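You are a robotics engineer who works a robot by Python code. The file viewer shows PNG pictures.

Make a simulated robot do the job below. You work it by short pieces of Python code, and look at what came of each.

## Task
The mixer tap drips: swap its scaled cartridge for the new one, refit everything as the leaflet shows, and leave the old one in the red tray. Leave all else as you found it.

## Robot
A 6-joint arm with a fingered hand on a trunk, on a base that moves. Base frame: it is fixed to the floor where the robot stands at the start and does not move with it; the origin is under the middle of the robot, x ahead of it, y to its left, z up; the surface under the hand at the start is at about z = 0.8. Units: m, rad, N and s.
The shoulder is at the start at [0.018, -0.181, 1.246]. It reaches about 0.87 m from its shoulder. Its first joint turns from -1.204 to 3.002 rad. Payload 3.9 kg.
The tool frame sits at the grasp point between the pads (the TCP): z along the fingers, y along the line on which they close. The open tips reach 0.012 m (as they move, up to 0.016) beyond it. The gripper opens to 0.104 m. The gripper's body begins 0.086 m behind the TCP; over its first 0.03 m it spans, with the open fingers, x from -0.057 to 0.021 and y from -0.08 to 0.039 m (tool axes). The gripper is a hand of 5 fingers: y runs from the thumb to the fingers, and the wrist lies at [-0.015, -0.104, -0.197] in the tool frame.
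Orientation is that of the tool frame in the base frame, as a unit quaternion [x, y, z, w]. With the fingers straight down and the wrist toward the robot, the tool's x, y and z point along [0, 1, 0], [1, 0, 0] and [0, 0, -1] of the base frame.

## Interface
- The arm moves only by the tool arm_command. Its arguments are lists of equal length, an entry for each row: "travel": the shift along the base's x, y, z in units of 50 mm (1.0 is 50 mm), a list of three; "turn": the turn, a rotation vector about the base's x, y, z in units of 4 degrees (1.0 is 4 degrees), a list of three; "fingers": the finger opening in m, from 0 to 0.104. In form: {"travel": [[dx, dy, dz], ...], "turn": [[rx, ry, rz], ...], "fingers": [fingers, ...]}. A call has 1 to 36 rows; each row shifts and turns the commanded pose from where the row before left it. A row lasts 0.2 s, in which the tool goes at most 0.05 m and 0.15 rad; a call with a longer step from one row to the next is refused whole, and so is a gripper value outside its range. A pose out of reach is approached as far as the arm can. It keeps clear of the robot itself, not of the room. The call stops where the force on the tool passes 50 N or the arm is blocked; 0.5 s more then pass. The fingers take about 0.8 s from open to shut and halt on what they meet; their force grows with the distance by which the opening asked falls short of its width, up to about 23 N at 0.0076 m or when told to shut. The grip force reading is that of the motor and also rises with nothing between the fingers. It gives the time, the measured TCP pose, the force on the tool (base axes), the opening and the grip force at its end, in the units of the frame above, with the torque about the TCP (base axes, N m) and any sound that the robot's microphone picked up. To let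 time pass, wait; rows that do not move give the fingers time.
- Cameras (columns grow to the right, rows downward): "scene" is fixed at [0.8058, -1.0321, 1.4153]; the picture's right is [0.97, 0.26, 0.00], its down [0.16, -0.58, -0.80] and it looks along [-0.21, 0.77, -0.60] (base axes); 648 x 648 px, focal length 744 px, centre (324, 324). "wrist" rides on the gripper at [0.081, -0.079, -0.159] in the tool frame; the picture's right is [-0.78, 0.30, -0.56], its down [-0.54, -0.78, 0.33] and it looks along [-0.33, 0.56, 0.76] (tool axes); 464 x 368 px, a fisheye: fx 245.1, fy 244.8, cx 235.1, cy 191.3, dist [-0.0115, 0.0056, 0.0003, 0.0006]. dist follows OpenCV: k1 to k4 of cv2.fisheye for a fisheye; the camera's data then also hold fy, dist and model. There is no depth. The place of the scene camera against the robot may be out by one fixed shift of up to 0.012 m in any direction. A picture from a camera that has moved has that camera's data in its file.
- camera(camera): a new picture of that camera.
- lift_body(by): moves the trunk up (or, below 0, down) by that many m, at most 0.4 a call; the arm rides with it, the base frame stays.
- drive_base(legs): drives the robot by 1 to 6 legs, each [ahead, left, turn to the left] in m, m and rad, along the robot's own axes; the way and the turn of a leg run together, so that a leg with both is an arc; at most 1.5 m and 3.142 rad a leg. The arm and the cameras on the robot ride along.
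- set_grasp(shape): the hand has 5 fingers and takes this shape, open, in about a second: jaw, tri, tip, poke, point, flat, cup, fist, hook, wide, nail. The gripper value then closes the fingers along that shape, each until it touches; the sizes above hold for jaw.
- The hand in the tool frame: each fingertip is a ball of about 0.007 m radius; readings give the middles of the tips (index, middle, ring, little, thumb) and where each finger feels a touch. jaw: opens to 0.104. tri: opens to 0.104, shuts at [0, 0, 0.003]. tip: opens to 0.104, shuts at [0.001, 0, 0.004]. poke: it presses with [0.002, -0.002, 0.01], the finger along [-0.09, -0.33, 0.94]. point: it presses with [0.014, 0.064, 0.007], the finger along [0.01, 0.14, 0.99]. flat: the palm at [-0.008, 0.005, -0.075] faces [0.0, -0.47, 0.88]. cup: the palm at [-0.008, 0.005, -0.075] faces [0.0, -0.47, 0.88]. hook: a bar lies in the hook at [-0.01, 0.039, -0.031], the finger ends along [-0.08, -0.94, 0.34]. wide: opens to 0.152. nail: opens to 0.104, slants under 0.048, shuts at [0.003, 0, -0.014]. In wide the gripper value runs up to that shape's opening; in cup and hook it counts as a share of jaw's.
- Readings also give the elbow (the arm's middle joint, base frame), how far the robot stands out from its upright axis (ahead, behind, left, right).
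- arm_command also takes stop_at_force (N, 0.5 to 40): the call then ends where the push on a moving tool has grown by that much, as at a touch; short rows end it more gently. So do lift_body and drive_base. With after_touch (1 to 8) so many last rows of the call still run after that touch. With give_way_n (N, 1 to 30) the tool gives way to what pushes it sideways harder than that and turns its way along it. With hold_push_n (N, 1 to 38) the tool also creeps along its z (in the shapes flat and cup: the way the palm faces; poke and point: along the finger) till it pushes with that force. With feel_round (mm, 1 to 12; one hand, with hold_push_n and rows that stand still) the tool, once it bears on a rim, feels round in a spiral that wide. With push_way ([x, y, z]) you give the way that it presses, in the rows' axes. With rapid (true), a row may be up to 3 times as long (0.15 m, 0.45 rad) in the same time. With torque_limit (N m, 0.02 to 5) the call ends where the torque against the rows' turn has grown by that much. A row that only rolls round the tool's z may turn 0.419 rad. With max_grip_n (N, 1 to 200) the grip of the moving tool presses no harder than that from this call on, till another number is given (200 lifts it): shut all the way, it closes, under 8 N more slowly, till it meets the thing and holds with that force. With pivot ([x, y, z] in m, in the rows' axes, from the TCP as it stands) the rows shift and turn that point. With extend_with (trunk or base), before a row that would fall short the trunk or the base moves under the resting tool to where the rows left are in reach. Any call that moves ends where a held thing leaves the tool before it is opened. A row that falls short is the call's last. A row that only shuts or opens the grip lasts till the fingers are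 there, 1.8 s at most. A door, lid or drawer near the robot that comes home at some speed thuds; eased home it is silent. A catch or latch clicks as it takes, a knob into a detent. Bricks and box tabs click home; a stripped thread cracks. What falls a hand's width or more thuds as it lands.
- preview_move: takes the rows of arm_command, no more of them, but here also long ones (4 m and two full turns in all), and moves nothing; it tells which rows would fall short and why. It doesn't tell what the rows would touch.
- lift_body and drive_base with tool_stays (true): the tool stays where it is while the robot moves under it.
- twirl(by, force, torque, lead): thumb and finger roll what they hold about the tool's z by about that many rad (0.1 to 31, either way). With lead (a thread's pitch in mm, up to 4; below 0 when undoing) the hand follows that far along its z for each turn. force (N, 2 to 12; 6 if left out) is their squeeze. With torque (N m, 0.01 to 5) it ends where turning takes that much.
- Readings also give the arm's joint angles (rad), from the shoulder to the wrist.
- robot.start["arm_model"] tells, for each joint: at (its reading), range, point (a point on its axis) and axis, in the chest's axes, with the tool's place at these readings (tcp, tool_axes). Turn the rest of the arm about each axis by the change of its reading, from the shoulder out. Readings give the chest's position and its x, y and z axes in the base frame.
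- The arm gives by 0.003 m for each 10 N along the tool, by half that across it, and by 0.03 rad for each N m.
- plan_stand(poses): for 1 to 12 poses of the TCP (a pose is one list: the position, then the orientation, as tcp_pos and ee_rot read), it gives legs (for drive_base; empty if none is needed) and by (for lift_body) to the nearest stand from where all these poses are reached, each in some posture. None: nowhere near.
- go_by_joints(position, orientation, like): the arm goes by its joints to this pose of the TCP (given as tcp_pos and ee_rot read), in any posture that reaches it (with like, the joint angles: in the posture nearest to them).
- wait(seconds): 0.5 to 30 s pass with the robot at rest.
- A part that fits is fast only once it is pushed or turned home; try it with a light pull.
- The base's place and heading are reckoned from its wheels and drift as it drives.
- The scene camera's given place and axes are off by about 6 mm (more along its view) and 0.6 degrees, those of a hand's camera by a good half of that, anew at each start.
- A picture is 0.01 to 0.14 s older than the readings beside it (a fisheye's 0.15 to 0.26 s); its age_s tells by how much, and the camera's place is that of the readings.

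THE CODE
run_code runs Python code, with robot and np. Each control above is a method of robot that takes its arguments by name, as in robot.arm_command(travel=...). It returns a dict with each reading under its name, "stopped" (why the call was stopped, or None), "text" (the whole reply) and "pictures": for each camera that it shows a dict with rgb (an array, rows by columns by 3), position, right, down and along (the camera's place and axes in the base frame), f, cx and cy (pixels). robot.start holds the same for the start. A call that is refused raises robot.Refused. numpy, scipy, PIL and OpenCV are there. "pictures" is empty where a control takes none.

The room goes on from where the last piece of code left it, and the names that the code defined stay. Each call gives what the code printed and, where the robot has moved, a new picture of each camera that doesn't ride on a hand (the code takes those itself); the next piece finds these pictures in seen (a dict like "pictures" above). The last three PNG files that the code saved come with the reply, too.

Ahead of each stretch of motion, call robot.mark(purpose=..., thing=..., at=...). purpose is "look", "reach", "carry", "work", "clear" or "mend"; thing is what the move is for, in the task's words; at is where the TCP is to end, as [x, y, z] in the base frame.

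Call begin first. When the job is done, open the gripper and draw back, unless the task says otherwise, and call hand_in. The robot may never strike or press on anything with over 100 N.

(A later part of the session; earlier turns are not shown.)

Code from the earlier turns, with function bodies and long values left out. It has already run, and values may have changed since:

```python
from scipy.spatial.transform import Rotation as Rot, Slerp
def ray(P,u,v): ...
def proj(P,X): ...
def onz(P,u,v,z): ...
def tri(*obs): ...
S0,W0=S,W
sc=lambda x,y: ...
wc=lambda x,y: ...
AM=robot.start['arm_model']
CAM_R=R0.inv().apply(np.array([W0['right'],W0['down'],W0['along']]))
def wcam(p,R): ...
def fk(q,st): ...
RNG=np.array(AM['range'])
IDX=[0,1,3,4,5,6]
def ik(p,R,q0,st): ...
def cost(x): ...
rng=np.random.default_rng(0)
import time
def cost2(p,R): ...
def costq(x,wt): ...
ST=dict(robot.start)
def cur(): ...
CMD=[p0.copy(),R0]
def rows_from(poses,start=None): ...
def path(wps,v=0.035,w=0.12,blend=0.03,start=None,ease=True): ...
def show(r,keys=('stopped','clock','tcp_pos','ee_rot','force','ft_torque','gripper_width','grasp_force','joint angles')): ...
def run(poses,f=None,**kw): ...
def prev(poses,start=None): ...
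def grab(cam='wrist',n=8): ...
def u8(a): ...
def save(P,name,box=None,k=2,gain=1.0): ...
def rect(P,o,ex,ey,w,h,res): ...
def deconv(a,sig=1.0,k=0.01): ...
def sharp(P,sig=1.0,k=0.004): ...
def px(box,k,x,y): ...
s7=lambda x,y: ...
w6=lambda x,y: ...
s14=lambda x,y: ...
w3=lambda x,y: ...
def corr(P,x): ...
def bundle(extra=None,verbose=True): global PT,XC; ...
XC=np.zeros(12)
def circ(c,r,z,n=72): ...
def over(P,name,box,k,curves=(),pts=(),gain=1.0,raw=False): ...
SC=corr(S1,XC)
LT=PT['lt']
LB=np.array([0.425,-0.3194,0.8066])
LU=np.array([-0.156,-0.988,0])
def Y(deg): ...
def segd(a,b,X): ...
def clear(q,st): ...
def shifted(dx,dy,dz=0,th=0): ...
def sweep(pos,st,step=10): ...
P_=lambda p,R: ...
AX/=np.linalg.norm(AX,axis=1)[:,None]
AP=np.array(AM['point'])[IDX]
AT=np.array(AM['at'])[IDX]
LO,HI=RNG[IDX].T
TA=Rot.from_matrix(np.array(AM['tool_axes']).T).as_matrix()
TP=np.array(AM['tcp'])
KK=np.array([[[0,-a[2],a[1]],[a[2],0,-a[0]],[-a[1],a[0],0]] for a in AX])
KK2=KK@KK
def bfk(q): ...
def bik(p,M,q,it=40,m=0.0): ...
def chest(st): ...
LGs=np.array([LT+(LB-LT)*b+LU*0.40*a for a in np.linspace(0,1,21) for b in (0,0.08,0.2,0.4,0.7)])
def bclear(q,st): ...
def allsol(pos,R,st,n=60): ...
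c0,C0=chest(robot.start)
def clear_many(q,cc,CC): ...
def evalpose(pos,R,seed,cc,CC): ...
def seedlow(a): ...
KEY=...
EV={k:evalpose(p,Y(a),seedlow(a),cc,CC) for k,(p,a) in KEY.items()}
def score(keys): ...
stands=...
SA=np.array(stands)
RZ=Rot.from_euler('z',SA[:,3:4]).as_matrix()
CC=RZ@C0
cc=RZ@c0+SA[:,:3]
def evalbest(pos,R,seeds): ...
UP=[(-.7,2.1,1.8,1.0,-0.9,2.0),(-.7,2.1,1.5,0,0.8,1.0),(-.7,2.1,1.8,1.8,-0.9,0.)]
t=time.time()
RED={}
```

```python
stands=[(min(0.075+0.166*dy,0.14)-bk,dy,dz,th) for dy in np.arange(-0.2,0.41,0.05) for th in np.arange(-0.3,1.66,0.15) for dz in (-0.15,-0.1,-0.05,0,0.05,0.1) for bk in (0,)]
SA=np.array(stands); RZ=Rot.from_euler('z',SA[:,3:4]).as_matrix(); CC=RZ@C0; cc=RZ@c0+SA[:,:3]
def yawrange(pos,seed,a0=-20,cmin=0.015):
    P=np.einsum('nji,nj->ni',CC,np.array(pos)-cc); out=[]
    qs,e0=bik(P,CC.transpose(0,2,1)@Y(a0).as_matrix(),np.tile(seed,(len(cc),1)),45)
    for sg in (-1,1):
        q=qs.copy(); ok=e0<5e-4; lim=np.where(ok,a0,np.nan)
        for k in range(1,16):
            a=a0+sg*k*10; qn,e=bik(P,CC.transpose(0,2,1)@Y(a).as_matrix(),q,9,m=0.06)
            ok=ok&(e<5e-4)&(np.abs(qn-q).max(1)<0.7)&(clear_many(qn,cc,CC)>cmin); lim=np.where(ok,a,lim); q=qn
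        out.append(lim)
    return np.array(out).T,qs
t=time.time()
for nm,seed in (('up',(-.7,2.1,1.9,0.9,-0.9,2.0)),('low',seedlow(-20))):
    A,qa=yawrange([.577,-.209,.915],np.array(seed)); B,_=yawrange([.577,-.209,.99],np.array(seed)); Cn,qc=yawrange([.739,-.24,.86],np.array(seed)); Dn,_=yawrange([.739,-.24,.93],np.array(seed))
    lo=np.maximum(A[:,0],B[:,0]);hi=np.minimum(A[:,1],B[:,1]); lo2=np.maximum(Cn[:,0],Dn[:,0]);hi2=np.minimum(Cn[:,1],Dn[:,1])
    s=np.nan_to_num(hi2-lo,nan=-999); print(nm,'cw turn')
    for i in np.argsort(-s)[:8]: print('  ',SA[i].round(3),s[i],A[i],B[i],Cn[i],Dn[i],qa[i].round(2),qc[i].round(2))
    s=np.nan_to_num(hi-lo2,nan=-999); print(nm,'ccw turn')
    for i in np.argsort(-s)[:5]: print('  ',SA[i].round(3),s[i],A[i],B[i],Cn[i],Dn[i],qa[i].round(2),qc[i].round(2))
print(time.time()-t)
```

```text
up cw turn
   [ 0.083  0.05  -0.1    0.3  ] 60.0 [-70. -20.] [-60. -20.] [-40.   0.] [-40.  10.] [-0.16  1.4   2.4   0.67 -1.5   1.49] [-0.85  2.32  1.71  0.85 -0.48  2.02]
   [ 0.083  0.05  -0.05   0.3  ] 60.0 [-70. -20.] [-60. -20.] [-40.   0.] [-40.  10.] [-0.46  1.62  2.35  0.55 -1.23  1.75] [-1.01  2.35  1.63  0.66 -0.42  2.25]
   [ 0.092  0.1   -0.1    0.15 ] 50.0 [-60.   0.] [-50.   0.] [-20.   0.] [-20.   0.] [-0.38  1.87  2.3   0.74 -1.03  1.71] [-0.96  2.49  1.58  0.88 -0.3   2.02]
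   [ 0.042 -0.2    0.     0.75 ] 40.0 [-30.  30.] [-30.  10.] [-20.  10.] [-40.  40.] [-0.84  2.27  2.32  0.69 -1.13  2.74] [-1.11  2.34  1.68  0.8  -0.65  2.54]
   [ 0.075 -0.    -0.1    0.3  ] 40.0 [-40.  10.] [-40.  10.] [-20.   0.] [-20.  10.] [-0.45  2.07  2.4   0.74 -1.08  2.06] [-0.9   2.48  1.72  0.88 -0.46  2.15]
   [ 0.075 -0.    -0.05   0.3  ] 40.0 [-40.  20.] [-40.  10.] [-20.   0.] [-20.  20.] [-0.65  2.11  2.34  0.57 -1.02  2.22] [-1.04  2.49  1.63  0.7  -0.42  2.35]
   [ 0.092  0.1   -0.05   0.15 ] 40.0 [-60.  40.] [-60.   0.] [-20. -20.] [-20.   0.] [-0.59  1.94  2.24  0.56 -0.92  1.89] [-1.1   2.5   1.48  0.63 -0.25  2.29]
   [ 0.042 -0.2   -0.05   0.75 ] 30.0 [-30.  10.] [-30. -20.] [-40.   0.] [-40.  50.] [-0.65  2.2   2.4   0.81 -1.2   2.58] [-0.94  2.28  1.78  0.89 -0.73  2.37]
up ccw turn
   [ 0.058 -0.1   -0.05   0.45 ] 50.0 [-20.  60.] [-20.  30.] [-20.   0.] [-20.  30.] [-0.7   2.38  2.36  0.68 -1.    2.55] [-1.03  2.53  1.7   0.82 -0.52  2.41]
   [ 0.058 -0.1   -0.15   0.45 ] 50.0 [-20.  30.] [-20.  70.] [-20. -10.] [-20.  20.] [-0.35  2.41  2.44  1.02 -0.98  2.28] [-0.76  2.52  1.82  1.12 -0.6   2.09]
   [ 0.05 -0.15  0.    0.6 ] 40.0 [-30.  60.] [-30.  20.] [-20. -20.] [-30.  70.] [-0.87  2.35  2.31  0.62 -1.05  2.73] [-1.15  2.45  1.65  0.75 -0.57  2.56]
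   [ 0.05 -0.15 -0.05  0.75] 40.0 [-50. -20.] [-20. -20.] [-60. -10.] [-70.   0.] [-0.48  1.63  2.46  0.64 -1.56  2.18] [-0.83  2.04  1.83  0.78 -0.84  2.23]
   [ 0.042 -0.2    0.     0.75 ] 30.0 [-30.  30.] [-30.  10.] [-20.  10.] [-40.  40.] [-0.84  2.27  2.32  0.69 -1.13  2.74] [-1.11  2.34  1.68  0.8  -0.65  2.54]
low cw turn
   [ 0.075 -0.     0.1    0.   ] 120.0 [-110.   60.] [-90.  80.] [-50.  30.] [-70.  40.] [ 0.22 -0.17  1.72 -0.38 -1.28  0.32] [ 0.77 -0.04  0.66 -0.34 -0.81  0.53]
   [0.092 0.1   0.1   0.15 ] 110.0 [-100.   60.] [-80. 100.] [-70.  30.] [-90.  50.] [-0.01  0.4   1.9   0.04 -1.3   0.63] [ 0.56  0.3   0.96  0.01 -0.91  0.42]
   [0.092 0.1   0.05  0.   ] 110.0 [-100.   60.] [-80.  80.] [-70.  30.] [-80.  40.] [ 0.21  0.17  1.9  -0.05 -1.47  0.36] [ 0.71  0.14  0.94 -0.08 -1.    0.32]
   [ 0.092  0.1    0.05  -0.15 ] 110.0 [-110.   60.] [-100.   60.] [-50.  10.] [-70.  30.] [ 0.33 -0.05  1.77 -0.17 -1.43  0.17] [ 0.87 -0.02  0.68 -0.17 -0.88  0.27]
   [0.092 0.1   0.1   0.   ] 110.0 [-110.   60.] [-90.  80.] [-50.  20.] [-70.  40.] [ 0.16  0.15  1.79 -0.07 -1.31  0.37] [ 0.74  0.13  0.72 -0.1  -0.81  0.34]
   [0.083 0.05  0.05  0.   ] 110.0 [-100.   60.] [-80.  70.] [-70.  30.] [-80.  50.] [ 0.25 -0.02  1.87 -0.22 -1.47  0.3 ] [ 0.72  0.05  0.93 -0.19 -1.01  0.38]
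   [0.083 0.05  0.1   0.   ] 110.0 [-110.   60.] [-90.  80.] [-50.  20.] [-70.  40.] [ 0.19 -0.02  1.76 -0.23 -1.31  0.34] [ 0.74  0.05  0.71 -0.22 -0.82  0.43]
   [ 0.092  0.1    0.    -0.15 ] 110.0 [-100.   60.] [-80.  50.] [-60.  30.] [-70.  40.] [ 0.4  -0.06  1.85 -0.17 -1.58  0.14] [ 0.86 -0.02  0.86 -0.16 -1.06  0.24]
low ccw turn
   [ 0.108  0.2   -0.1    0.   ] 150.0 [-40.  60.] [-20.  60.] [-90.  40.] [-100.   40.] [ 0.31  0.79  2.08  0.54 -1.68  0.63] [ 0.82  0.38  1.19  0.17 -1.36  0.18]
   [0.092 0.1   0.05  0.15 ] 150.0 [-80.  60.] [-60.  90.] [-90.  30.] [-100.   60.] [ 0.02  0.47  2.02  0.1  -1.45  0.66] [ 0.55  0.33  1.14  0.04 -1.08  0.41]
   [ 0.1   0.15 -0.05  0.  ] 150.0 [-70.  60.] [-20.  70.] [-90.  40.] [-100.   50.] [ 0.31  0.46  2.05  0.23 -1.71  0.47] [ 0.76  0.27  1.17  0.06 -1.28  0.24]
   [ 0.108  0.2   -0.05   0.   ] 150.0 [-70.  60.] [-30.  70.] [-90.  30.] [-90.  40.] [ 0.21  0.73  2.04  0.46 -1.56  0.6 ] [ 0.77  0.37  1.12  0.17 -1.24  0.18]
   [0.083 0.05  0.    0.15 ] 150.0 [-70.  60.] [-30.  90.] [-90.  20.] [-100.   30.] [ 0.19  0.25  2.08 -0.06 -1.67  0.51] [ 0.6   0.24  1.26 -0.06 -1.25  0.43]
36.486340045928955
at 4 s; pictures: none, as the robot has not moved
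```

```python
WC0=corr(W0,XC)
e=[onz(SC,384,97,.8),onz(SC,*s7(540,0),.8),onz(SC,*s7(100,370),.8),onz(WC0,*px((0,0),2,100,524),.8),onz(WC0,*px((0,0),2,300,672),.8)]
print(np.array(e)); ed=np.polyfit(np.array(e)[:,1],np.array(e)[:,0],1); print(ed)
for dx,dy,dz,th in ((.08,.1,.09,.15),(.08,.08,.08,.18),(.075,.08,.09,.2),(.08,.1,.07,.15)):
    print((dx,dy,dz,th),'gap',(np.polyval(ed,dy)-dx)/np.hypot(1,ed[0])-0.284)
    SA=np.array([[dx,dy,dz,th]]); RZ=Rot.from_euler('z',SA[:,3:4]).as_matrix(); CC=RZ@C0; cc=RZ@c0+SA[:,:3]
    for pos in ([.577,-.209,.9],[.577,-.209,.945],[.577,-.209,1.0],[.739,-.24,.86],[.739,-.24,.93],[.745,-.33,.86],[.60,-.03,.82],[.68,-.08,.82],[.52,-.02,.82]):
        A,q=yawrange(pos,seedlow(-20)); print('   ',pos,A[0],q[0].round(2))
st=shifted(.08,.1,.09,.15)
for a in (45,55,63.4):
  for z in (.943,1.0,1.04):
    s=allsol([.577,-.209,z],Y(a),st); print(a,z,s[0].round(2),bclear(s[:1],st))
qt=allsol([.577,-.209,1.04],Y(55),st)[0]; qc=np.array(ST['joint angles'])[IDX]
qq=qc+np.linspace(0,1,11)[:,None]*(qt-qc); c,C=chest(st); print(np.c_[c+bfk(qq)[0]@C.T,bclear(qq,st)])
print([round(bclear(qc[None],shifted(.08*t,.1*t,.09,.15*t))[0],3) for t in np.linspace(0,1,6)])
```

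```text
[[ 0.5207  0.5989  0.8   ]
 [ 0.451   0.2103  0.8   ]
 [ 0.4073 -0.013   0.8   ]
 [ 0.3802 -0.1914  0.8   ]
 [ 0.3475 -0.3938  0.8   ]]
[0.1756 0.4139]
(0.08, 0.1, 0.09, 0.15) gap 0.06220534572609476
    [0.577, -0.209, 0.9] [-100.   50.] [ 0.02  0.38  1.85  0.03 -1.28  0.61]
    [0.577, -0.209, 0.945] [-90. 100.] [ 0.05  0.44  1.96  0.08 -1.42  0.63]
    [0.577, -0.209, 1.0] [-70.  90.] [ 0.11  0.51  2.06  0.16 -1.58  0.65]
    [0.739, -0.24, 0.86] [-70.  30.] [ 0.61  0.3   0.92  0.   -0.91  0.41]
    [0.739, -0.24, 0.93] [-90.  40.] [ 0.6   0.33  1.15  0.04 -1.14  0.4 ]
    [0.745, -0.33, 0.86] [-50. -20.] [ 0.77  0.43  0.59  0.19 -0.75  0.2 ]
    [0.6, -0.03, 0.82] [-130.  130.] [ 0.17 -0.18  1.46 -0.53 -1.05  0.61]
    [0.68, -0.08, 0.82] [-90.  80.] [ 0.4  -0.02  1.17 -0.38 -0.98  0.62]
    [0.52, -0.02, 0.82] [-30. 120.] [-0.07 -0.29  1.7  -0.61 -1.03  0.55]
(0.08, 0.08, 0.08, 0.18) gap 0.05874681803831594
    [0.577, -0.209, 0.9] [-100.   50.] [ 0.01  0.37  1.9   0.   -1.33  0.64]
    [0.577, -0.209, 0.945] [-80. 100.] [ 0.04  0.42  2.01  0.05 -1.47  0.65]
    [0.577, -0.209, 1.0] [-70. 100.] [ 0.11  0.49  2.11  0.13 -1.64  0.67]
    [0.739, -0.24, 0.86] [-80.  30.] [ 0.56  0.3   1.02 -0.01 -0.98  0.46]
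    [0.739, -0.24, 0.93] [-90.  50.] [ 0.57  0.34  1.23  0.03 -1.2   0.44]
    [0.745, -0.33, 0.86] [-60. -20.] [ 0.66  0.44  0.8   0.18 -0.85  0.3 ]
    [0.6, -0.03, 0.82] [-140.  130.] [ 0.16 -0.2   1.49 -0.56 -1.08  0.63]
    [0.68, -0.08, 0.82] [-90.  80.] [ 0.38 -0.03  1.22 -0.4  -1.03  0.64]
    [0.52, -0.02, 0.82] [-20. 120.] [-0.07 -0.33  1.73 -0.66 -1.05  0.56]
(0.075, 0.08, 0.09, 0.2) gap 0.06367149179802373
    [0.577, -0.209, 0.9] [-100.   50.] [-0.01  0.39  1.87  0.01 -1.3   0.67]
    [0.577, -0.209, 0.945] [-90. 100.] [ 0.02  0.45  1.98  0.06 -1.43  0.69]
    [0.577, -0.209, 1.0] [-70. 100.] [ 0.08  0.52  2.09  0.14 -1.59  0.71]
    [0.739, -0.24, 0.86] [-70.  30.] [ 0.57  0.32  0.98 -0.   -0.94  0.47]
    [0.739, -0.24, 0.93] [-90.  50.] [ 0.56  0.36  1.2   0.04 -1.17  0.45]
    [0.745, -0.33, 0.86] [-60. -20.] [ 0.68  0.45  0.73  0.19 -0.8   0.29]
    [0.6, -0.03, 0.82] [-130.  130.] [ 0.17 -0.17  1.46 -0.55 -1.06  0.67]
    [0.68, -0.08, 0.82] [-90.  80.] [ 0.39 -0.01  1.18 -0.39 -1.    0.67]
    [0.52, -0.02, 0.82] [-30. 120.] [-0.06 -0.3   1.69 -0.65 -1.04  0.61]
(0.08, 0.1, 0.07, 0.15) gap 0.06220534572609476
    [0.577, -0.209, 0.9] [-100.   50.] [ 0.03  0.41  1.9   0.05 -1.34  0.62]
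    [0.577, -0.209, 0.945] [-80. 100.] [ 0.07  0.46  2.    0.11 -1.48  0.63]
    [0.577, -0.209, 1.0] [-70.  90.] [ 0.14  0.53  2.1   0.19 -1.63  0.66]
    [0.739, -0.24, 0.86] [-70.  30.] [ 0.6   0.31  1.    0.02 -0.98  0.41]
    [0.739, -0.24, 0.93] [-90.  50.] [ 0.61  0.34  1.2   0.05 -1.2   0.39]
    [0.745, -0.33, 0.86] [-60. -20.] [ 0.73  0.44  0.72  0.2  -0.84  0.23]
    [0.6, -0.03, 0.82] [-140.  130.] [ 0.17 -0.19  1.53 -0.52 -1.11  0.57]
    [0.68, -0.08, 0.82] [-90.  80.] [ 0.4  -0.02  1.24 -0.36 -1.04  0.59]
    [0.52, -0.02, 0.82] [-20. 110.] [-0.06 -0.31  1.77 -0.61 -1.08  0.5 ]
45 0.943 [ 0.07  0.85  1.82  1.15 -1.18 -0.48] [0.0414]
45 1.0 [ 0.08  0.99  1.91  1.25 -1.19 -0.36] [0.0687]
45 1.04 [ 0.1   1.1   1.96  1.33 -1.19 -0.29] [0.079]
55 0.943 [ 0.13  0.83  1.74  1.26 -1.28 -0.69] [0.033]
55 1.0 [ 0.15  0.96  1.84  1.36 -1.3  -0.58] [0.0634]
55 1.04 [ 0.19  1.05  1.89  1.43 -1.31 -0.52] [0.0728]
63.4 0.943 [ 0.2   0.81  1.68  1.32 -1.39 -0.86] [0.0274]
63.4 1.0 [ 0.23  0.92  1.77  1.41 -1.41 -0.75] [0.0606]
63.4 1.04 [ 0.26  1.    1.82  1.48 -1.43 -0.68] [0.0678]
[[ 0.5581 -0.2677  1.1678  0.1182]
 [ 0.5597 -0.2954  1.15    0.0906]
 [ 0.5591 -0.3164  1.1306  0.0601]
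 [ 0.5573 -0.3296  1.1101  0.0343]
 [ 0.5555 -0.3345  1.0895  0.0156]
 [ 0.5546 -0.331   1.07    0.01  ]
 [ 0.5552 -0.3194  1.0532  0.021 ]
 [ 0.5579 -0.3002  1.0404  0.0309]
 [ 0.5626 -0.2745  1.0331  0.0308]
 [ 0.5692 -0.2436  1.0327  0.0448]
 [ 0.577  -0.209   1.04    0.0728]]
[np.float64(0.117), np.float64(0.104), np.float64(0.094), np.float64(0.09), np.float64(0.102), np.float64(0.118)]
at 4 s; pictures: none, as the robot has not moved
```

```python
def upd(r):
    ST.update(r); CMD[:]=list(cur()); show(r); print('  ',r['robot x, y, heading'],r['chest position'],r['chest axes'],r['trunk travel left (down, up)'],r['shape'],r['fingertips']); return r
robot.mark(purpose='reach',thing='tap lever',at=[0.577,-0.209,0.945])
r=upd(robot.lift_body(by=0.085))
r=upd(robot.drive_base(legs=[[0.088,0.082,0.18]]))
```

```text
{'stopped': None, 'clock': 5.4, 'tcp_pos': [0.4186, -0.4382, 1.1584], 'ee_rot': [0.433, 0.692, -0.353, 0.457], 'force': [-0.2, -0.5, -0.4], 'ft_torque': [-0.01, -0.02, -0.01], 'gripper_width': 0.1034, 'grasp_force': 0.2, 'joint angles': [-0.585, 1.637, 0.0, 2.379, -0.157, -1.332, 0.515]}
   [0.0002, -0.0006, -0.001] [-0.0283, -0.0048, 1.3315] [[1.0, 0.0, -0.0018], [0.0, 1.0, 0.0037], [0.0018, -0.0037, 1.0]] [-0.435, 0.022] jaw [[0.0054, 0.0583, 0.0032], [-0.0118, 0.0587, 0.0038], [-0.0278, 0.0586, 0.0004], [-0.0425, 0.0571, -0.0184], [-0.0001, -0.0583, 0.0022]]
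{'stopped': None, 'clock': 7.2, 'tcp_pos': [0.5671, -0.2688, 1.1595], 'ee_rot': [0.369, 0.728, -0.312, 0.486], 'force': [1.0, -0.2, 0.2], 'ft_torque': [0.0, -0.02, 0.01], 'gripper_width': 0.1035, 'grasp_force': 0.0, 'joint angles': [-0.579, 1.635, 0.0, 2.381, -0.154, -1.332, 0.51]}
   [0.08, 0.0886, 0.177] [0.0506, 0.0785, 1.3323] [[0.9842, 0.1769, -0.0023], [-0.1769, 0.9842, 0.0031], [0.0028, -0.0026, 1.0]] [-0.435, 0.022] jaw [[0.0054, 0.0583, 0.0032], [-0.0118, 0.0587, 0.0038], [-0.0278, 0.0586, 0.0004], [-0.0425, 0.0571, -0.0184], [-0.0001, -0.0583, 0.0022]]
at 7 s; pictures: scene
```

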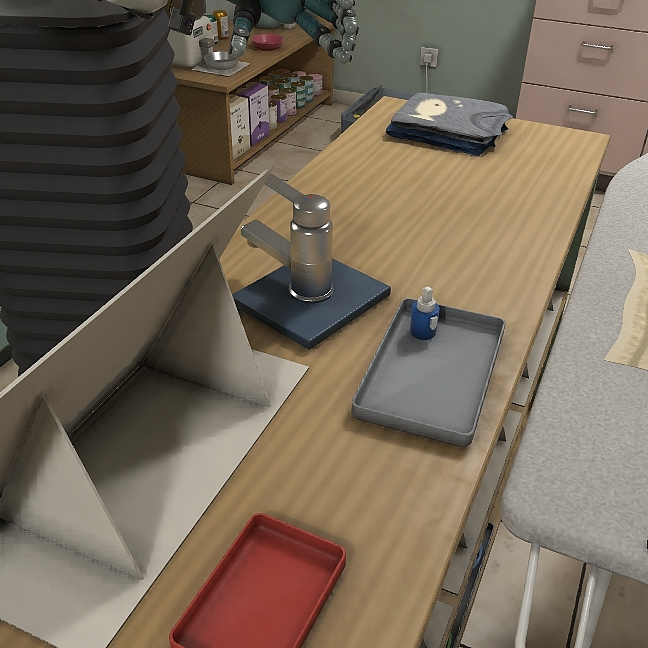

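```python
W2=grab(n=6); S2=grab('scene',n=6); ST2=dict(ST); save(sharp(W2,1,.02),'w.png',k=2.5,gain=1.2)
qc=np.array(ST['joint angles'])[IDX]; c,C=chest(ST)
for tgt,a in (([.577,-.2,1.10],55),([.577,-.19,1.08],60),([.577,-.18,1.10],63)):
    s=allsol(tgt,Y(a),ST); print(s.round(2)); qt=s[0]
    qq=qc+np.linspace(0,1,11)[:,None]*(qt-qc); print(np.c_[c+bfk(qq)[0]@C.T,bclear(qq,ST)])
```

```text
[[ 0.26  1.12  1.95  1.49 -1.37 -0.38]
 [ 0.33  1.07  1.52 -1.62  1.43  2.35]
 [-0.54  1.92  1.63 -0.52  0.63  1.9 ]]
[[ 0.5664 -0.265   1.1631  0.1109]
 [ 0.568  -0.2954  1.1542  0.097 ]
 [ 0.5669 -0.3182  1.1425  0.0727]
 [ 0.5645 -0.3325  1.1288  0.0522]
 [ 0.5621 -0.3377  1.1141  0.0356]
 [ 0.5608 -0.3335  1.1001  0.0251]
 [ 0.5612 -0.3204  1.0885  0.0263]
 [ 0.5634 -0.2991  1.0811  0.0426]
 [ 0.5673 -0.2709  1.0797  0.0487]
 [ 0.5722 -0.2372  1.0856  0.0641]
 [ 0.577  -0.2     1.1     0.0921]]
[[ 0.28  1.02  1.92  1.46 -1.45 -0.48]
 [ 0.35  1.    1.49 -1.65  1.47  2.25]
 [-0.65  1.98  1.64 -0.33  0.59  1.68]]
[[ 0.5664 -0.265   1.1631  0.1109]
 [ 0.5671 -0.2986  1.1541  0.0947]
 [ 0.5648 -0.3238  1.1412  0.0681]
 [ 0.5613 -0.3395  1.1255  0.0452]
 [ 0.558  -0.3449  1.1081  0.0258]
 [ 0.5563 -0.34    1.0911  0.013 ]
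 [ 0.5568 -0.3251  1.0764  0.0161]
 [ 0.5596 -0.3011  1.0662  0.0379]
 [ 0.5646 -0.2693  1.0624  0.0427]
 [ 0.5708 -0.2316  1.0666  0.0611]
 [ 0.577  -0.19    1.08    0.0933]]
[[ 0.36  0.99  1.93  1.47 -1.54 -0.49]
 [ 0.42  0.97  1.49 -1.67  1.55  2.25]
 [-0.61  2.02  1.64 -0.33  0.64  1.68]]
[[ 0.5664 -0.265   1.1631  0.1109]
 [ 0.567  -0.3002  1.1566  0.0958]
 [ 0.5643 -0.3264  1.1457  0.0709]
 [ 0.5605 -0.3423  1.1312  0.0494]
 [ 0.5571 -0.3471  1.1149  0.0304]
 [ 0.5556 -0.3409  1.0989  0.017 ]
 [ 0.5566 -0.3241  1.0855  0.0189]
 [ 0.5601 -0.2977  1.0771  0.0416]
 [ 0.5655 -0.2635  1.0758  0.0502]
 [ 0.5716 -0.2235  1.0831  0.0707]
 [ 0.577  -0.18    1.1     0.1055]]
at 7 s; pictures: w.png
```

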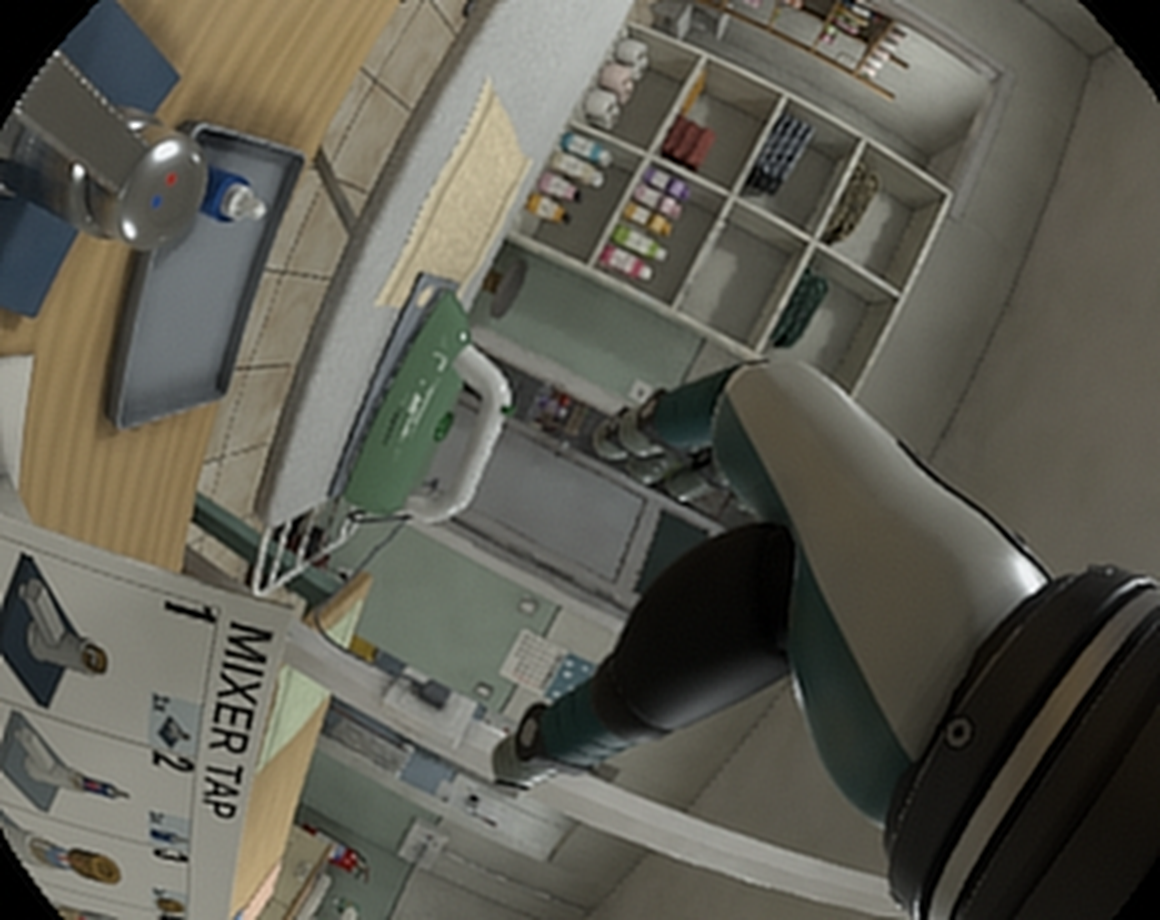

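```python
for tgt,a in (([.577,-.2,1.13],55),([.577,-.2,1.12],30),([.577,-.2,1.10],20),([.577,-.19,1.12],45),([.56,-.2,1.12],45)):
    s=allsol(tgt,Y(a),ST); qt=s[np.argmin(np.abs(s-[.2,1,2,1.2,-1.3,0]).sum(1))]
    qq=qc+np.linspace(0,1,21)[:,None]*(qt-qc); print(tgt,a,qt.round(2),bclear(qq,ST).min().round(3))
```

```text
[0.577, -0.2, 1.13] 55 [ 0.33  1.14  1.96  1.53 -1.43 -0.35] 0.034
[0.577, -0.2, 1.12] 30 [ 0.1   1.29  2.13  1.25 -1.17  0.22] 0.065
[0.577, -0.2, 1.1] 20 [ 0.06  1.19  2.17  1.03 -1.24  0.41] 0.062
[0.577, -0.19, 1.12] 45 [ 0.24  1.16  2.05  1.39 -1.33 -0.12] 0.047
[0.56, -0.2, 1.12] 45 [-0.28  1.74  1.7  -1.02  0.73  2.43] 0.108
at 7 s; pictures: none, as the robot has not moved
```

```python
tgt=np.array([.577,-.195,1.105]); R=Y(35)
s=allsol(tgt,R,ST); qt=s[np.argmin(np.abs(s-[.2,1,2,1.2,-1.3,0]).sum(1))]
qq=qc+np.linspace(0,1,21)[:,None]*(qt-qc); print(qt.round(2),bclear(qq,ST).min().round(3))
q7=lambda q:[float(x) for x in np.insert(q,2,0)]
r=upd(robot.go_by_joints(position=tgt.tolist(),orientation=R.as_quat().tolist(),like=q7(qt)))
W3=grab(n=6); S3=grab('scene',n=6); ST3=dict(ST); save(sharp(W3,1,.02),'w.png',k=2.5,gain=1.2)
```

```text
[ 0.12  1.21  2.11  1.26 -1.22  0.09] 0.054
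{'stopped': None, 'clock': 9.9, 'tcp_pos': [0.5768, -0.1955, 1.1048], 'ee_rot': [0.461, 0.887, 0.001, 0.0], 'force': [0.5, -0.7, 0.8], 'ft_torque': [0.01, 0.01, 0.0], 'gripper_width': 0.1035, 'grasp_force': 0.1, 'joint angles': [0.136, 1.189, 0.0, 2.117, 1.244, -1.239, 0.094]}
   [0.0798, 0.0884, 0.177] [0.0498, 0.078, 1.3331] [[0.9843, 0.1768, -0.0021], [-0.1767, 0.9842, 0.0038], [0.0027, -0.0033, 1.0]] [-0.435, 0.022] jaw [[0.0054, 0.0583, 0.0032], [-0.0118, 0.0587, 0.0038], [-0.0278, 0.0586, 0.0004], [-0.0425, 0.0571, -0.0184], [-0.0001, -0.0583, 0.0022]]
at 10 s; pictures: scene, w.png
```

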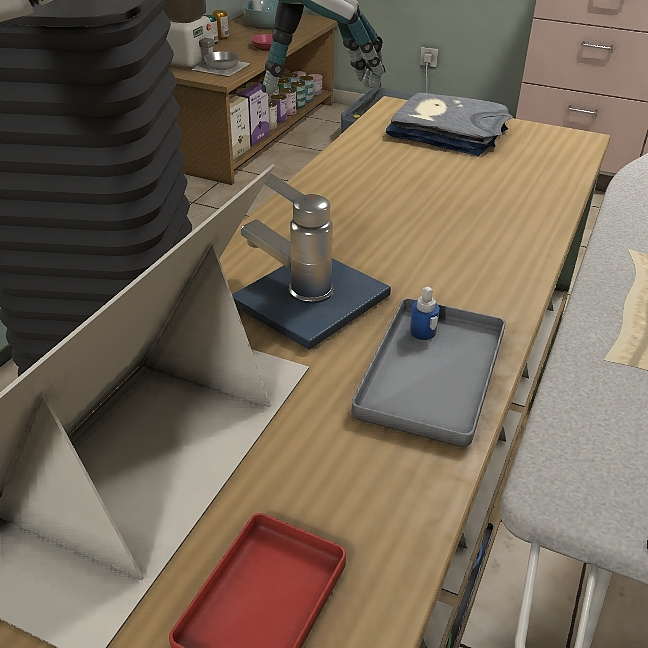

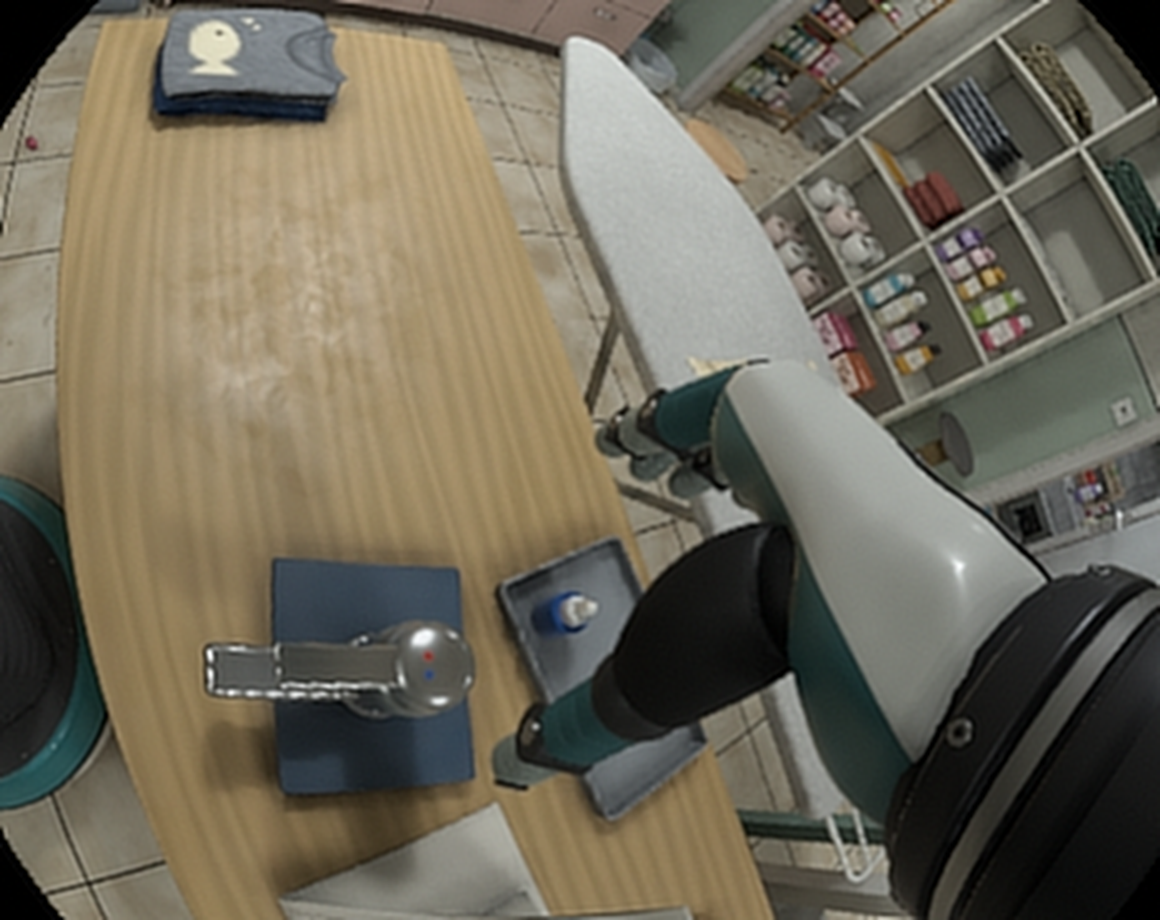

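```python
r=upd(robot.set_grasp(shape='tri'))
ps=path([(np.array([.577,-.209,.99]),Y(63.4))],v=0.03,w=0.11)
def chk(ps):
    c,C=chest(ST); q=np.array(ST['joint angles'])[IDX][None]; out=[]
    for p,R in ps:
        q,e=bik((C.T@(p-c))[None],(C.T@R.as_matrix())[None],q,25); out.append(np.r_[q[0],e,bclear(q,ST),np.minimum(q-LO,HI-q).min()])
    out=np.array(out); print('chk: rows',len(ps),'max err %.4f min clear %.3f min margin %.2f'%(out[:,6].max(),out[:,7].min(),out[:,8].min()),'end q',out[-1,:6].round(2)); return out
o=chk(ps); r=prev(ps)
if 'every row' in r['text']:
    r=run(ps,f=np.linspace(0.104,0.075,len(ps))); print(r['fingertips'])
    W4=grab(n=8); S4=grab('scene',n=8); ST4=dict(ST); save(sharp(W4,1,.02),'w.png',k=2.5,gain=1.2); save(S4,'s.png',box=(220,60,420,260),k=6)
```

```text
{'stopped': None, 'clock': 10.8, 'tcp_pos': [0.577, -0.195, 1.1044], 'ee_rot': [0.461, 0.887, 0.001, 0.0], 'force': [0.2, -1.1, -0.1], 'ft_torque': [0.01, 0.01, 0.0], 'gripper_width': 0.1019, 'grasp_force': 0.0, 'joint angles': [0.14, 1.176, 0.0, 2.117, 1.237, -1.248, 0.094]}
   [0.0797, 0.0884, 0.177] [0.0495, 0.0779, 1.3331] [[0.9843, 0.1768, -0.0019], [-0.1767, 0.9842, 0.0038], [0.0025, -0.0034, 1.0]] [-0.435, 0.022] tri [[0.008, 0.0583, 0.0022], [-0.0091, 0.0594, 0.0037], [-0.0256, -0.0071, -0.0527], [-0.0363, -0.0091, -0.0558], [-0.0001, -0.0583, 0.0022]]
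chk: rows 6 max err 0.0000 min clear 0.054 min margin 0.43 end q [ 0.19  0.9   1.76  1.38 -1.4  -0.74]
every row is in reach
fingertips at the last pose, as now bent (base frame): [[0.596, -0.154, 0.988], [0.612, -0.161, 0.987], [0.596, -0.227, 1.044], [0.605, -0.233, 1.047], [0.551, -0.262, 0.989]]
{'stopped': None, 'clock': 12.8, 'tcp_pos': [0.5771, -0.2081, 0.9905], 'ee_rot': [0.231, 0.973, 0.001, 0.001], 'force': [-0.1, -0.4, 0.1], 'ft_torque': [0.0, 0.04, 0.02], 'gripper_width': 0.0728, 'grasp_force': 0.2, 'joint angles': [0.183, 0.906, 0.0, 1.787, 1.377, -1.395, -0.721]}
  > joints allow a turn about the tool's z of: [2.618, -0.698]
  err [0.0001 0.0009 0.0005] [ 0.0852 -0.1379 -0.1107]
[[0.0091, 0.0442, 0.0042], [-0.0095, 0.0437, 0.0039], [-0.0252, -0.007, -0.0546], [-0.0355, -0.0079, -0.0622], [0.0, -0.0423, 0.0025]]
at 13 s; pictures: scene, w.png, s.png
```

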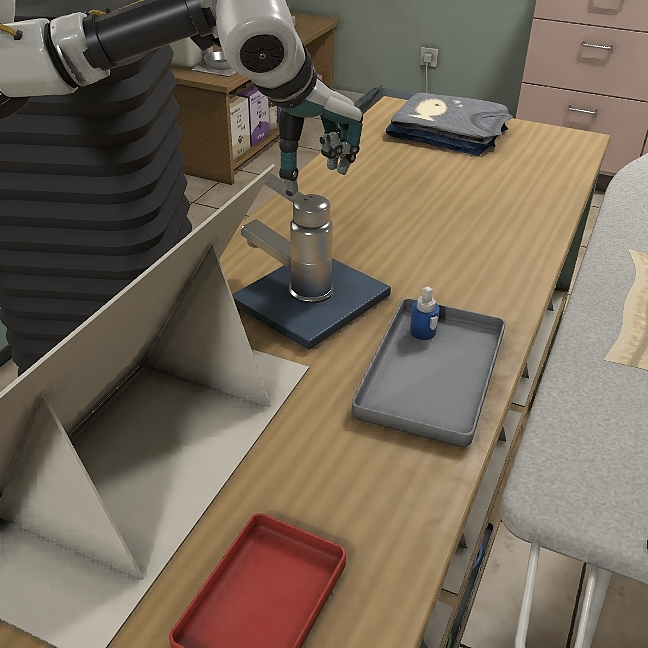

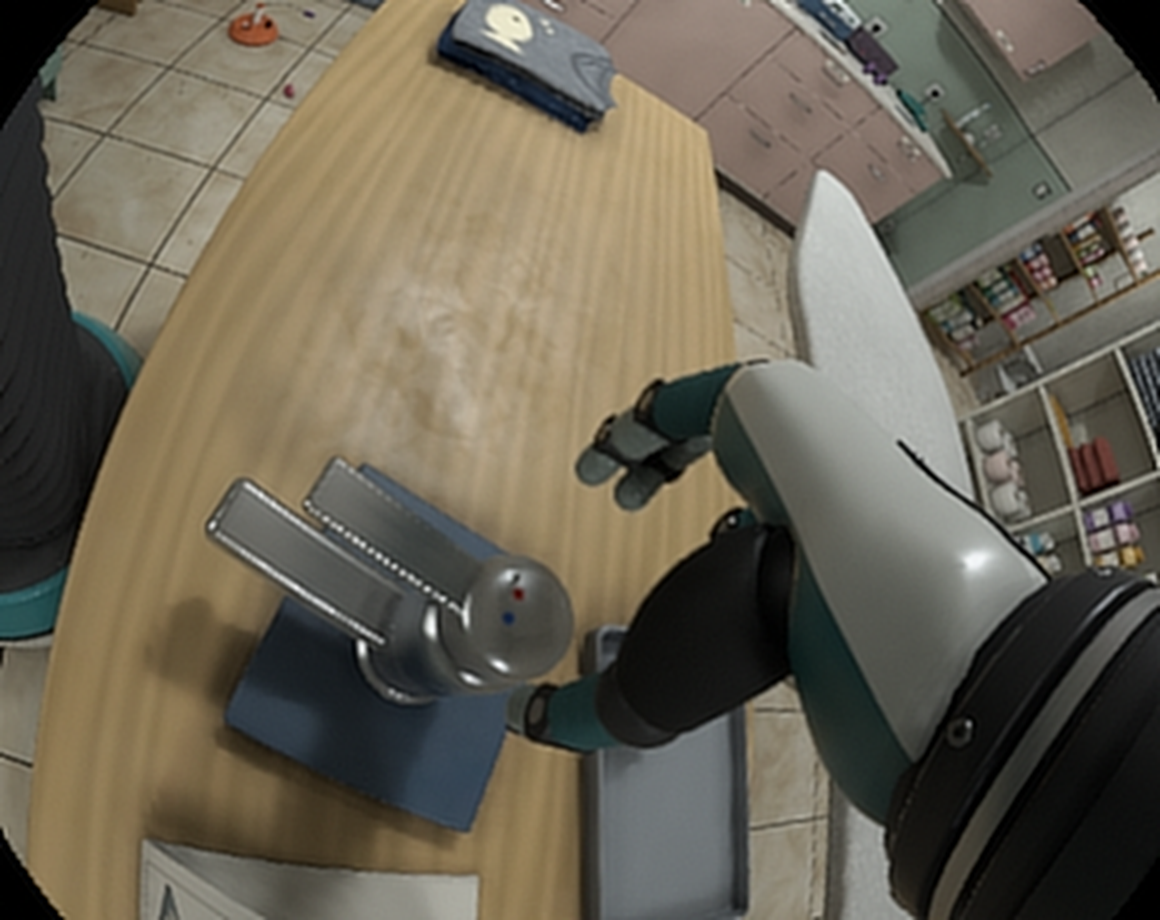

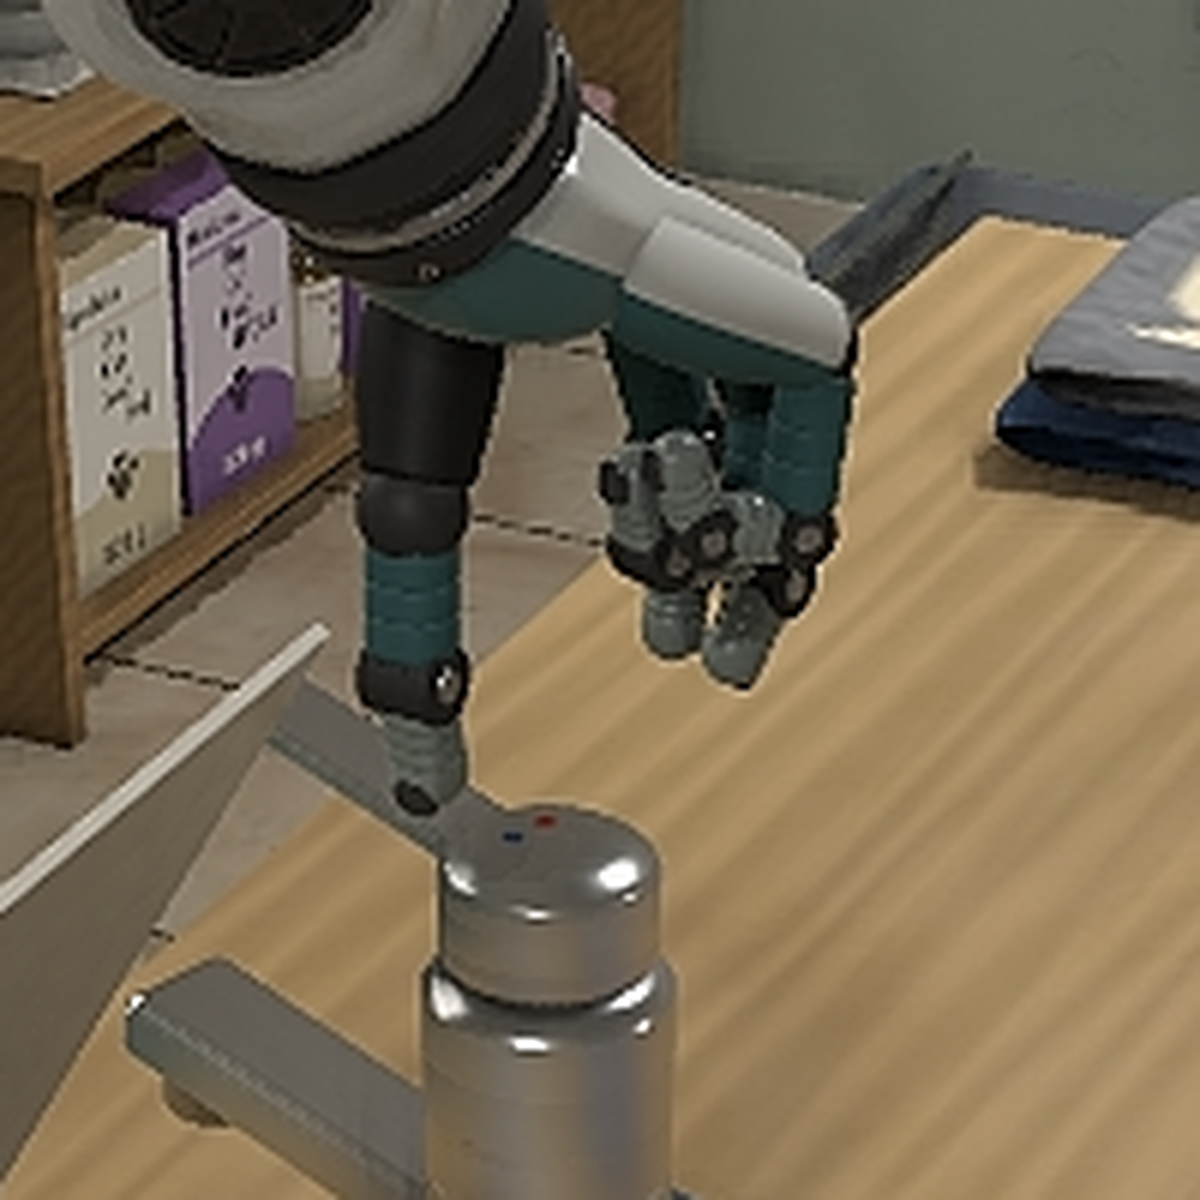

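```python
save(sharp(W2,1,.02),'a.png',box=(0,0,140,160),k=8,gain=1.3)
save(sharp(W3,1,.02),'b.png',box=(70,200,290,340),k=6,gain=1.3)
save(sharp(W4,1,.02),'c.png',box=(70,160,290,360),k=6,gain=1.3)
for Wk,st in ((W2,ST2),(W3,ST3),(W4,ST4)):
    R=Rot.from_quat(st['ee_rot']); print(R.inv().apply(Wk['position']-np.array(st['tcp_pos'])),np.degrees((Rot.from_matrix(R.inv().apply([Wk['right'],Wk['down'],Wk['along']]))*Rot.from_matrix(CAM_R).inv()).as_rotvec()))
```

```text
[ 0.0803 -0.0789 -0.1593] [ 0.1704  0.053  -0.0531]
[ 0.0829 -0.0775 -0.1589] [0.2141 0.0555 0.0633]
[ 0.0823 -0.0786 -0.1594] [0.1688 0.169  0.0455]
at 13 s; pictures: a.png, b.png, c.png
```

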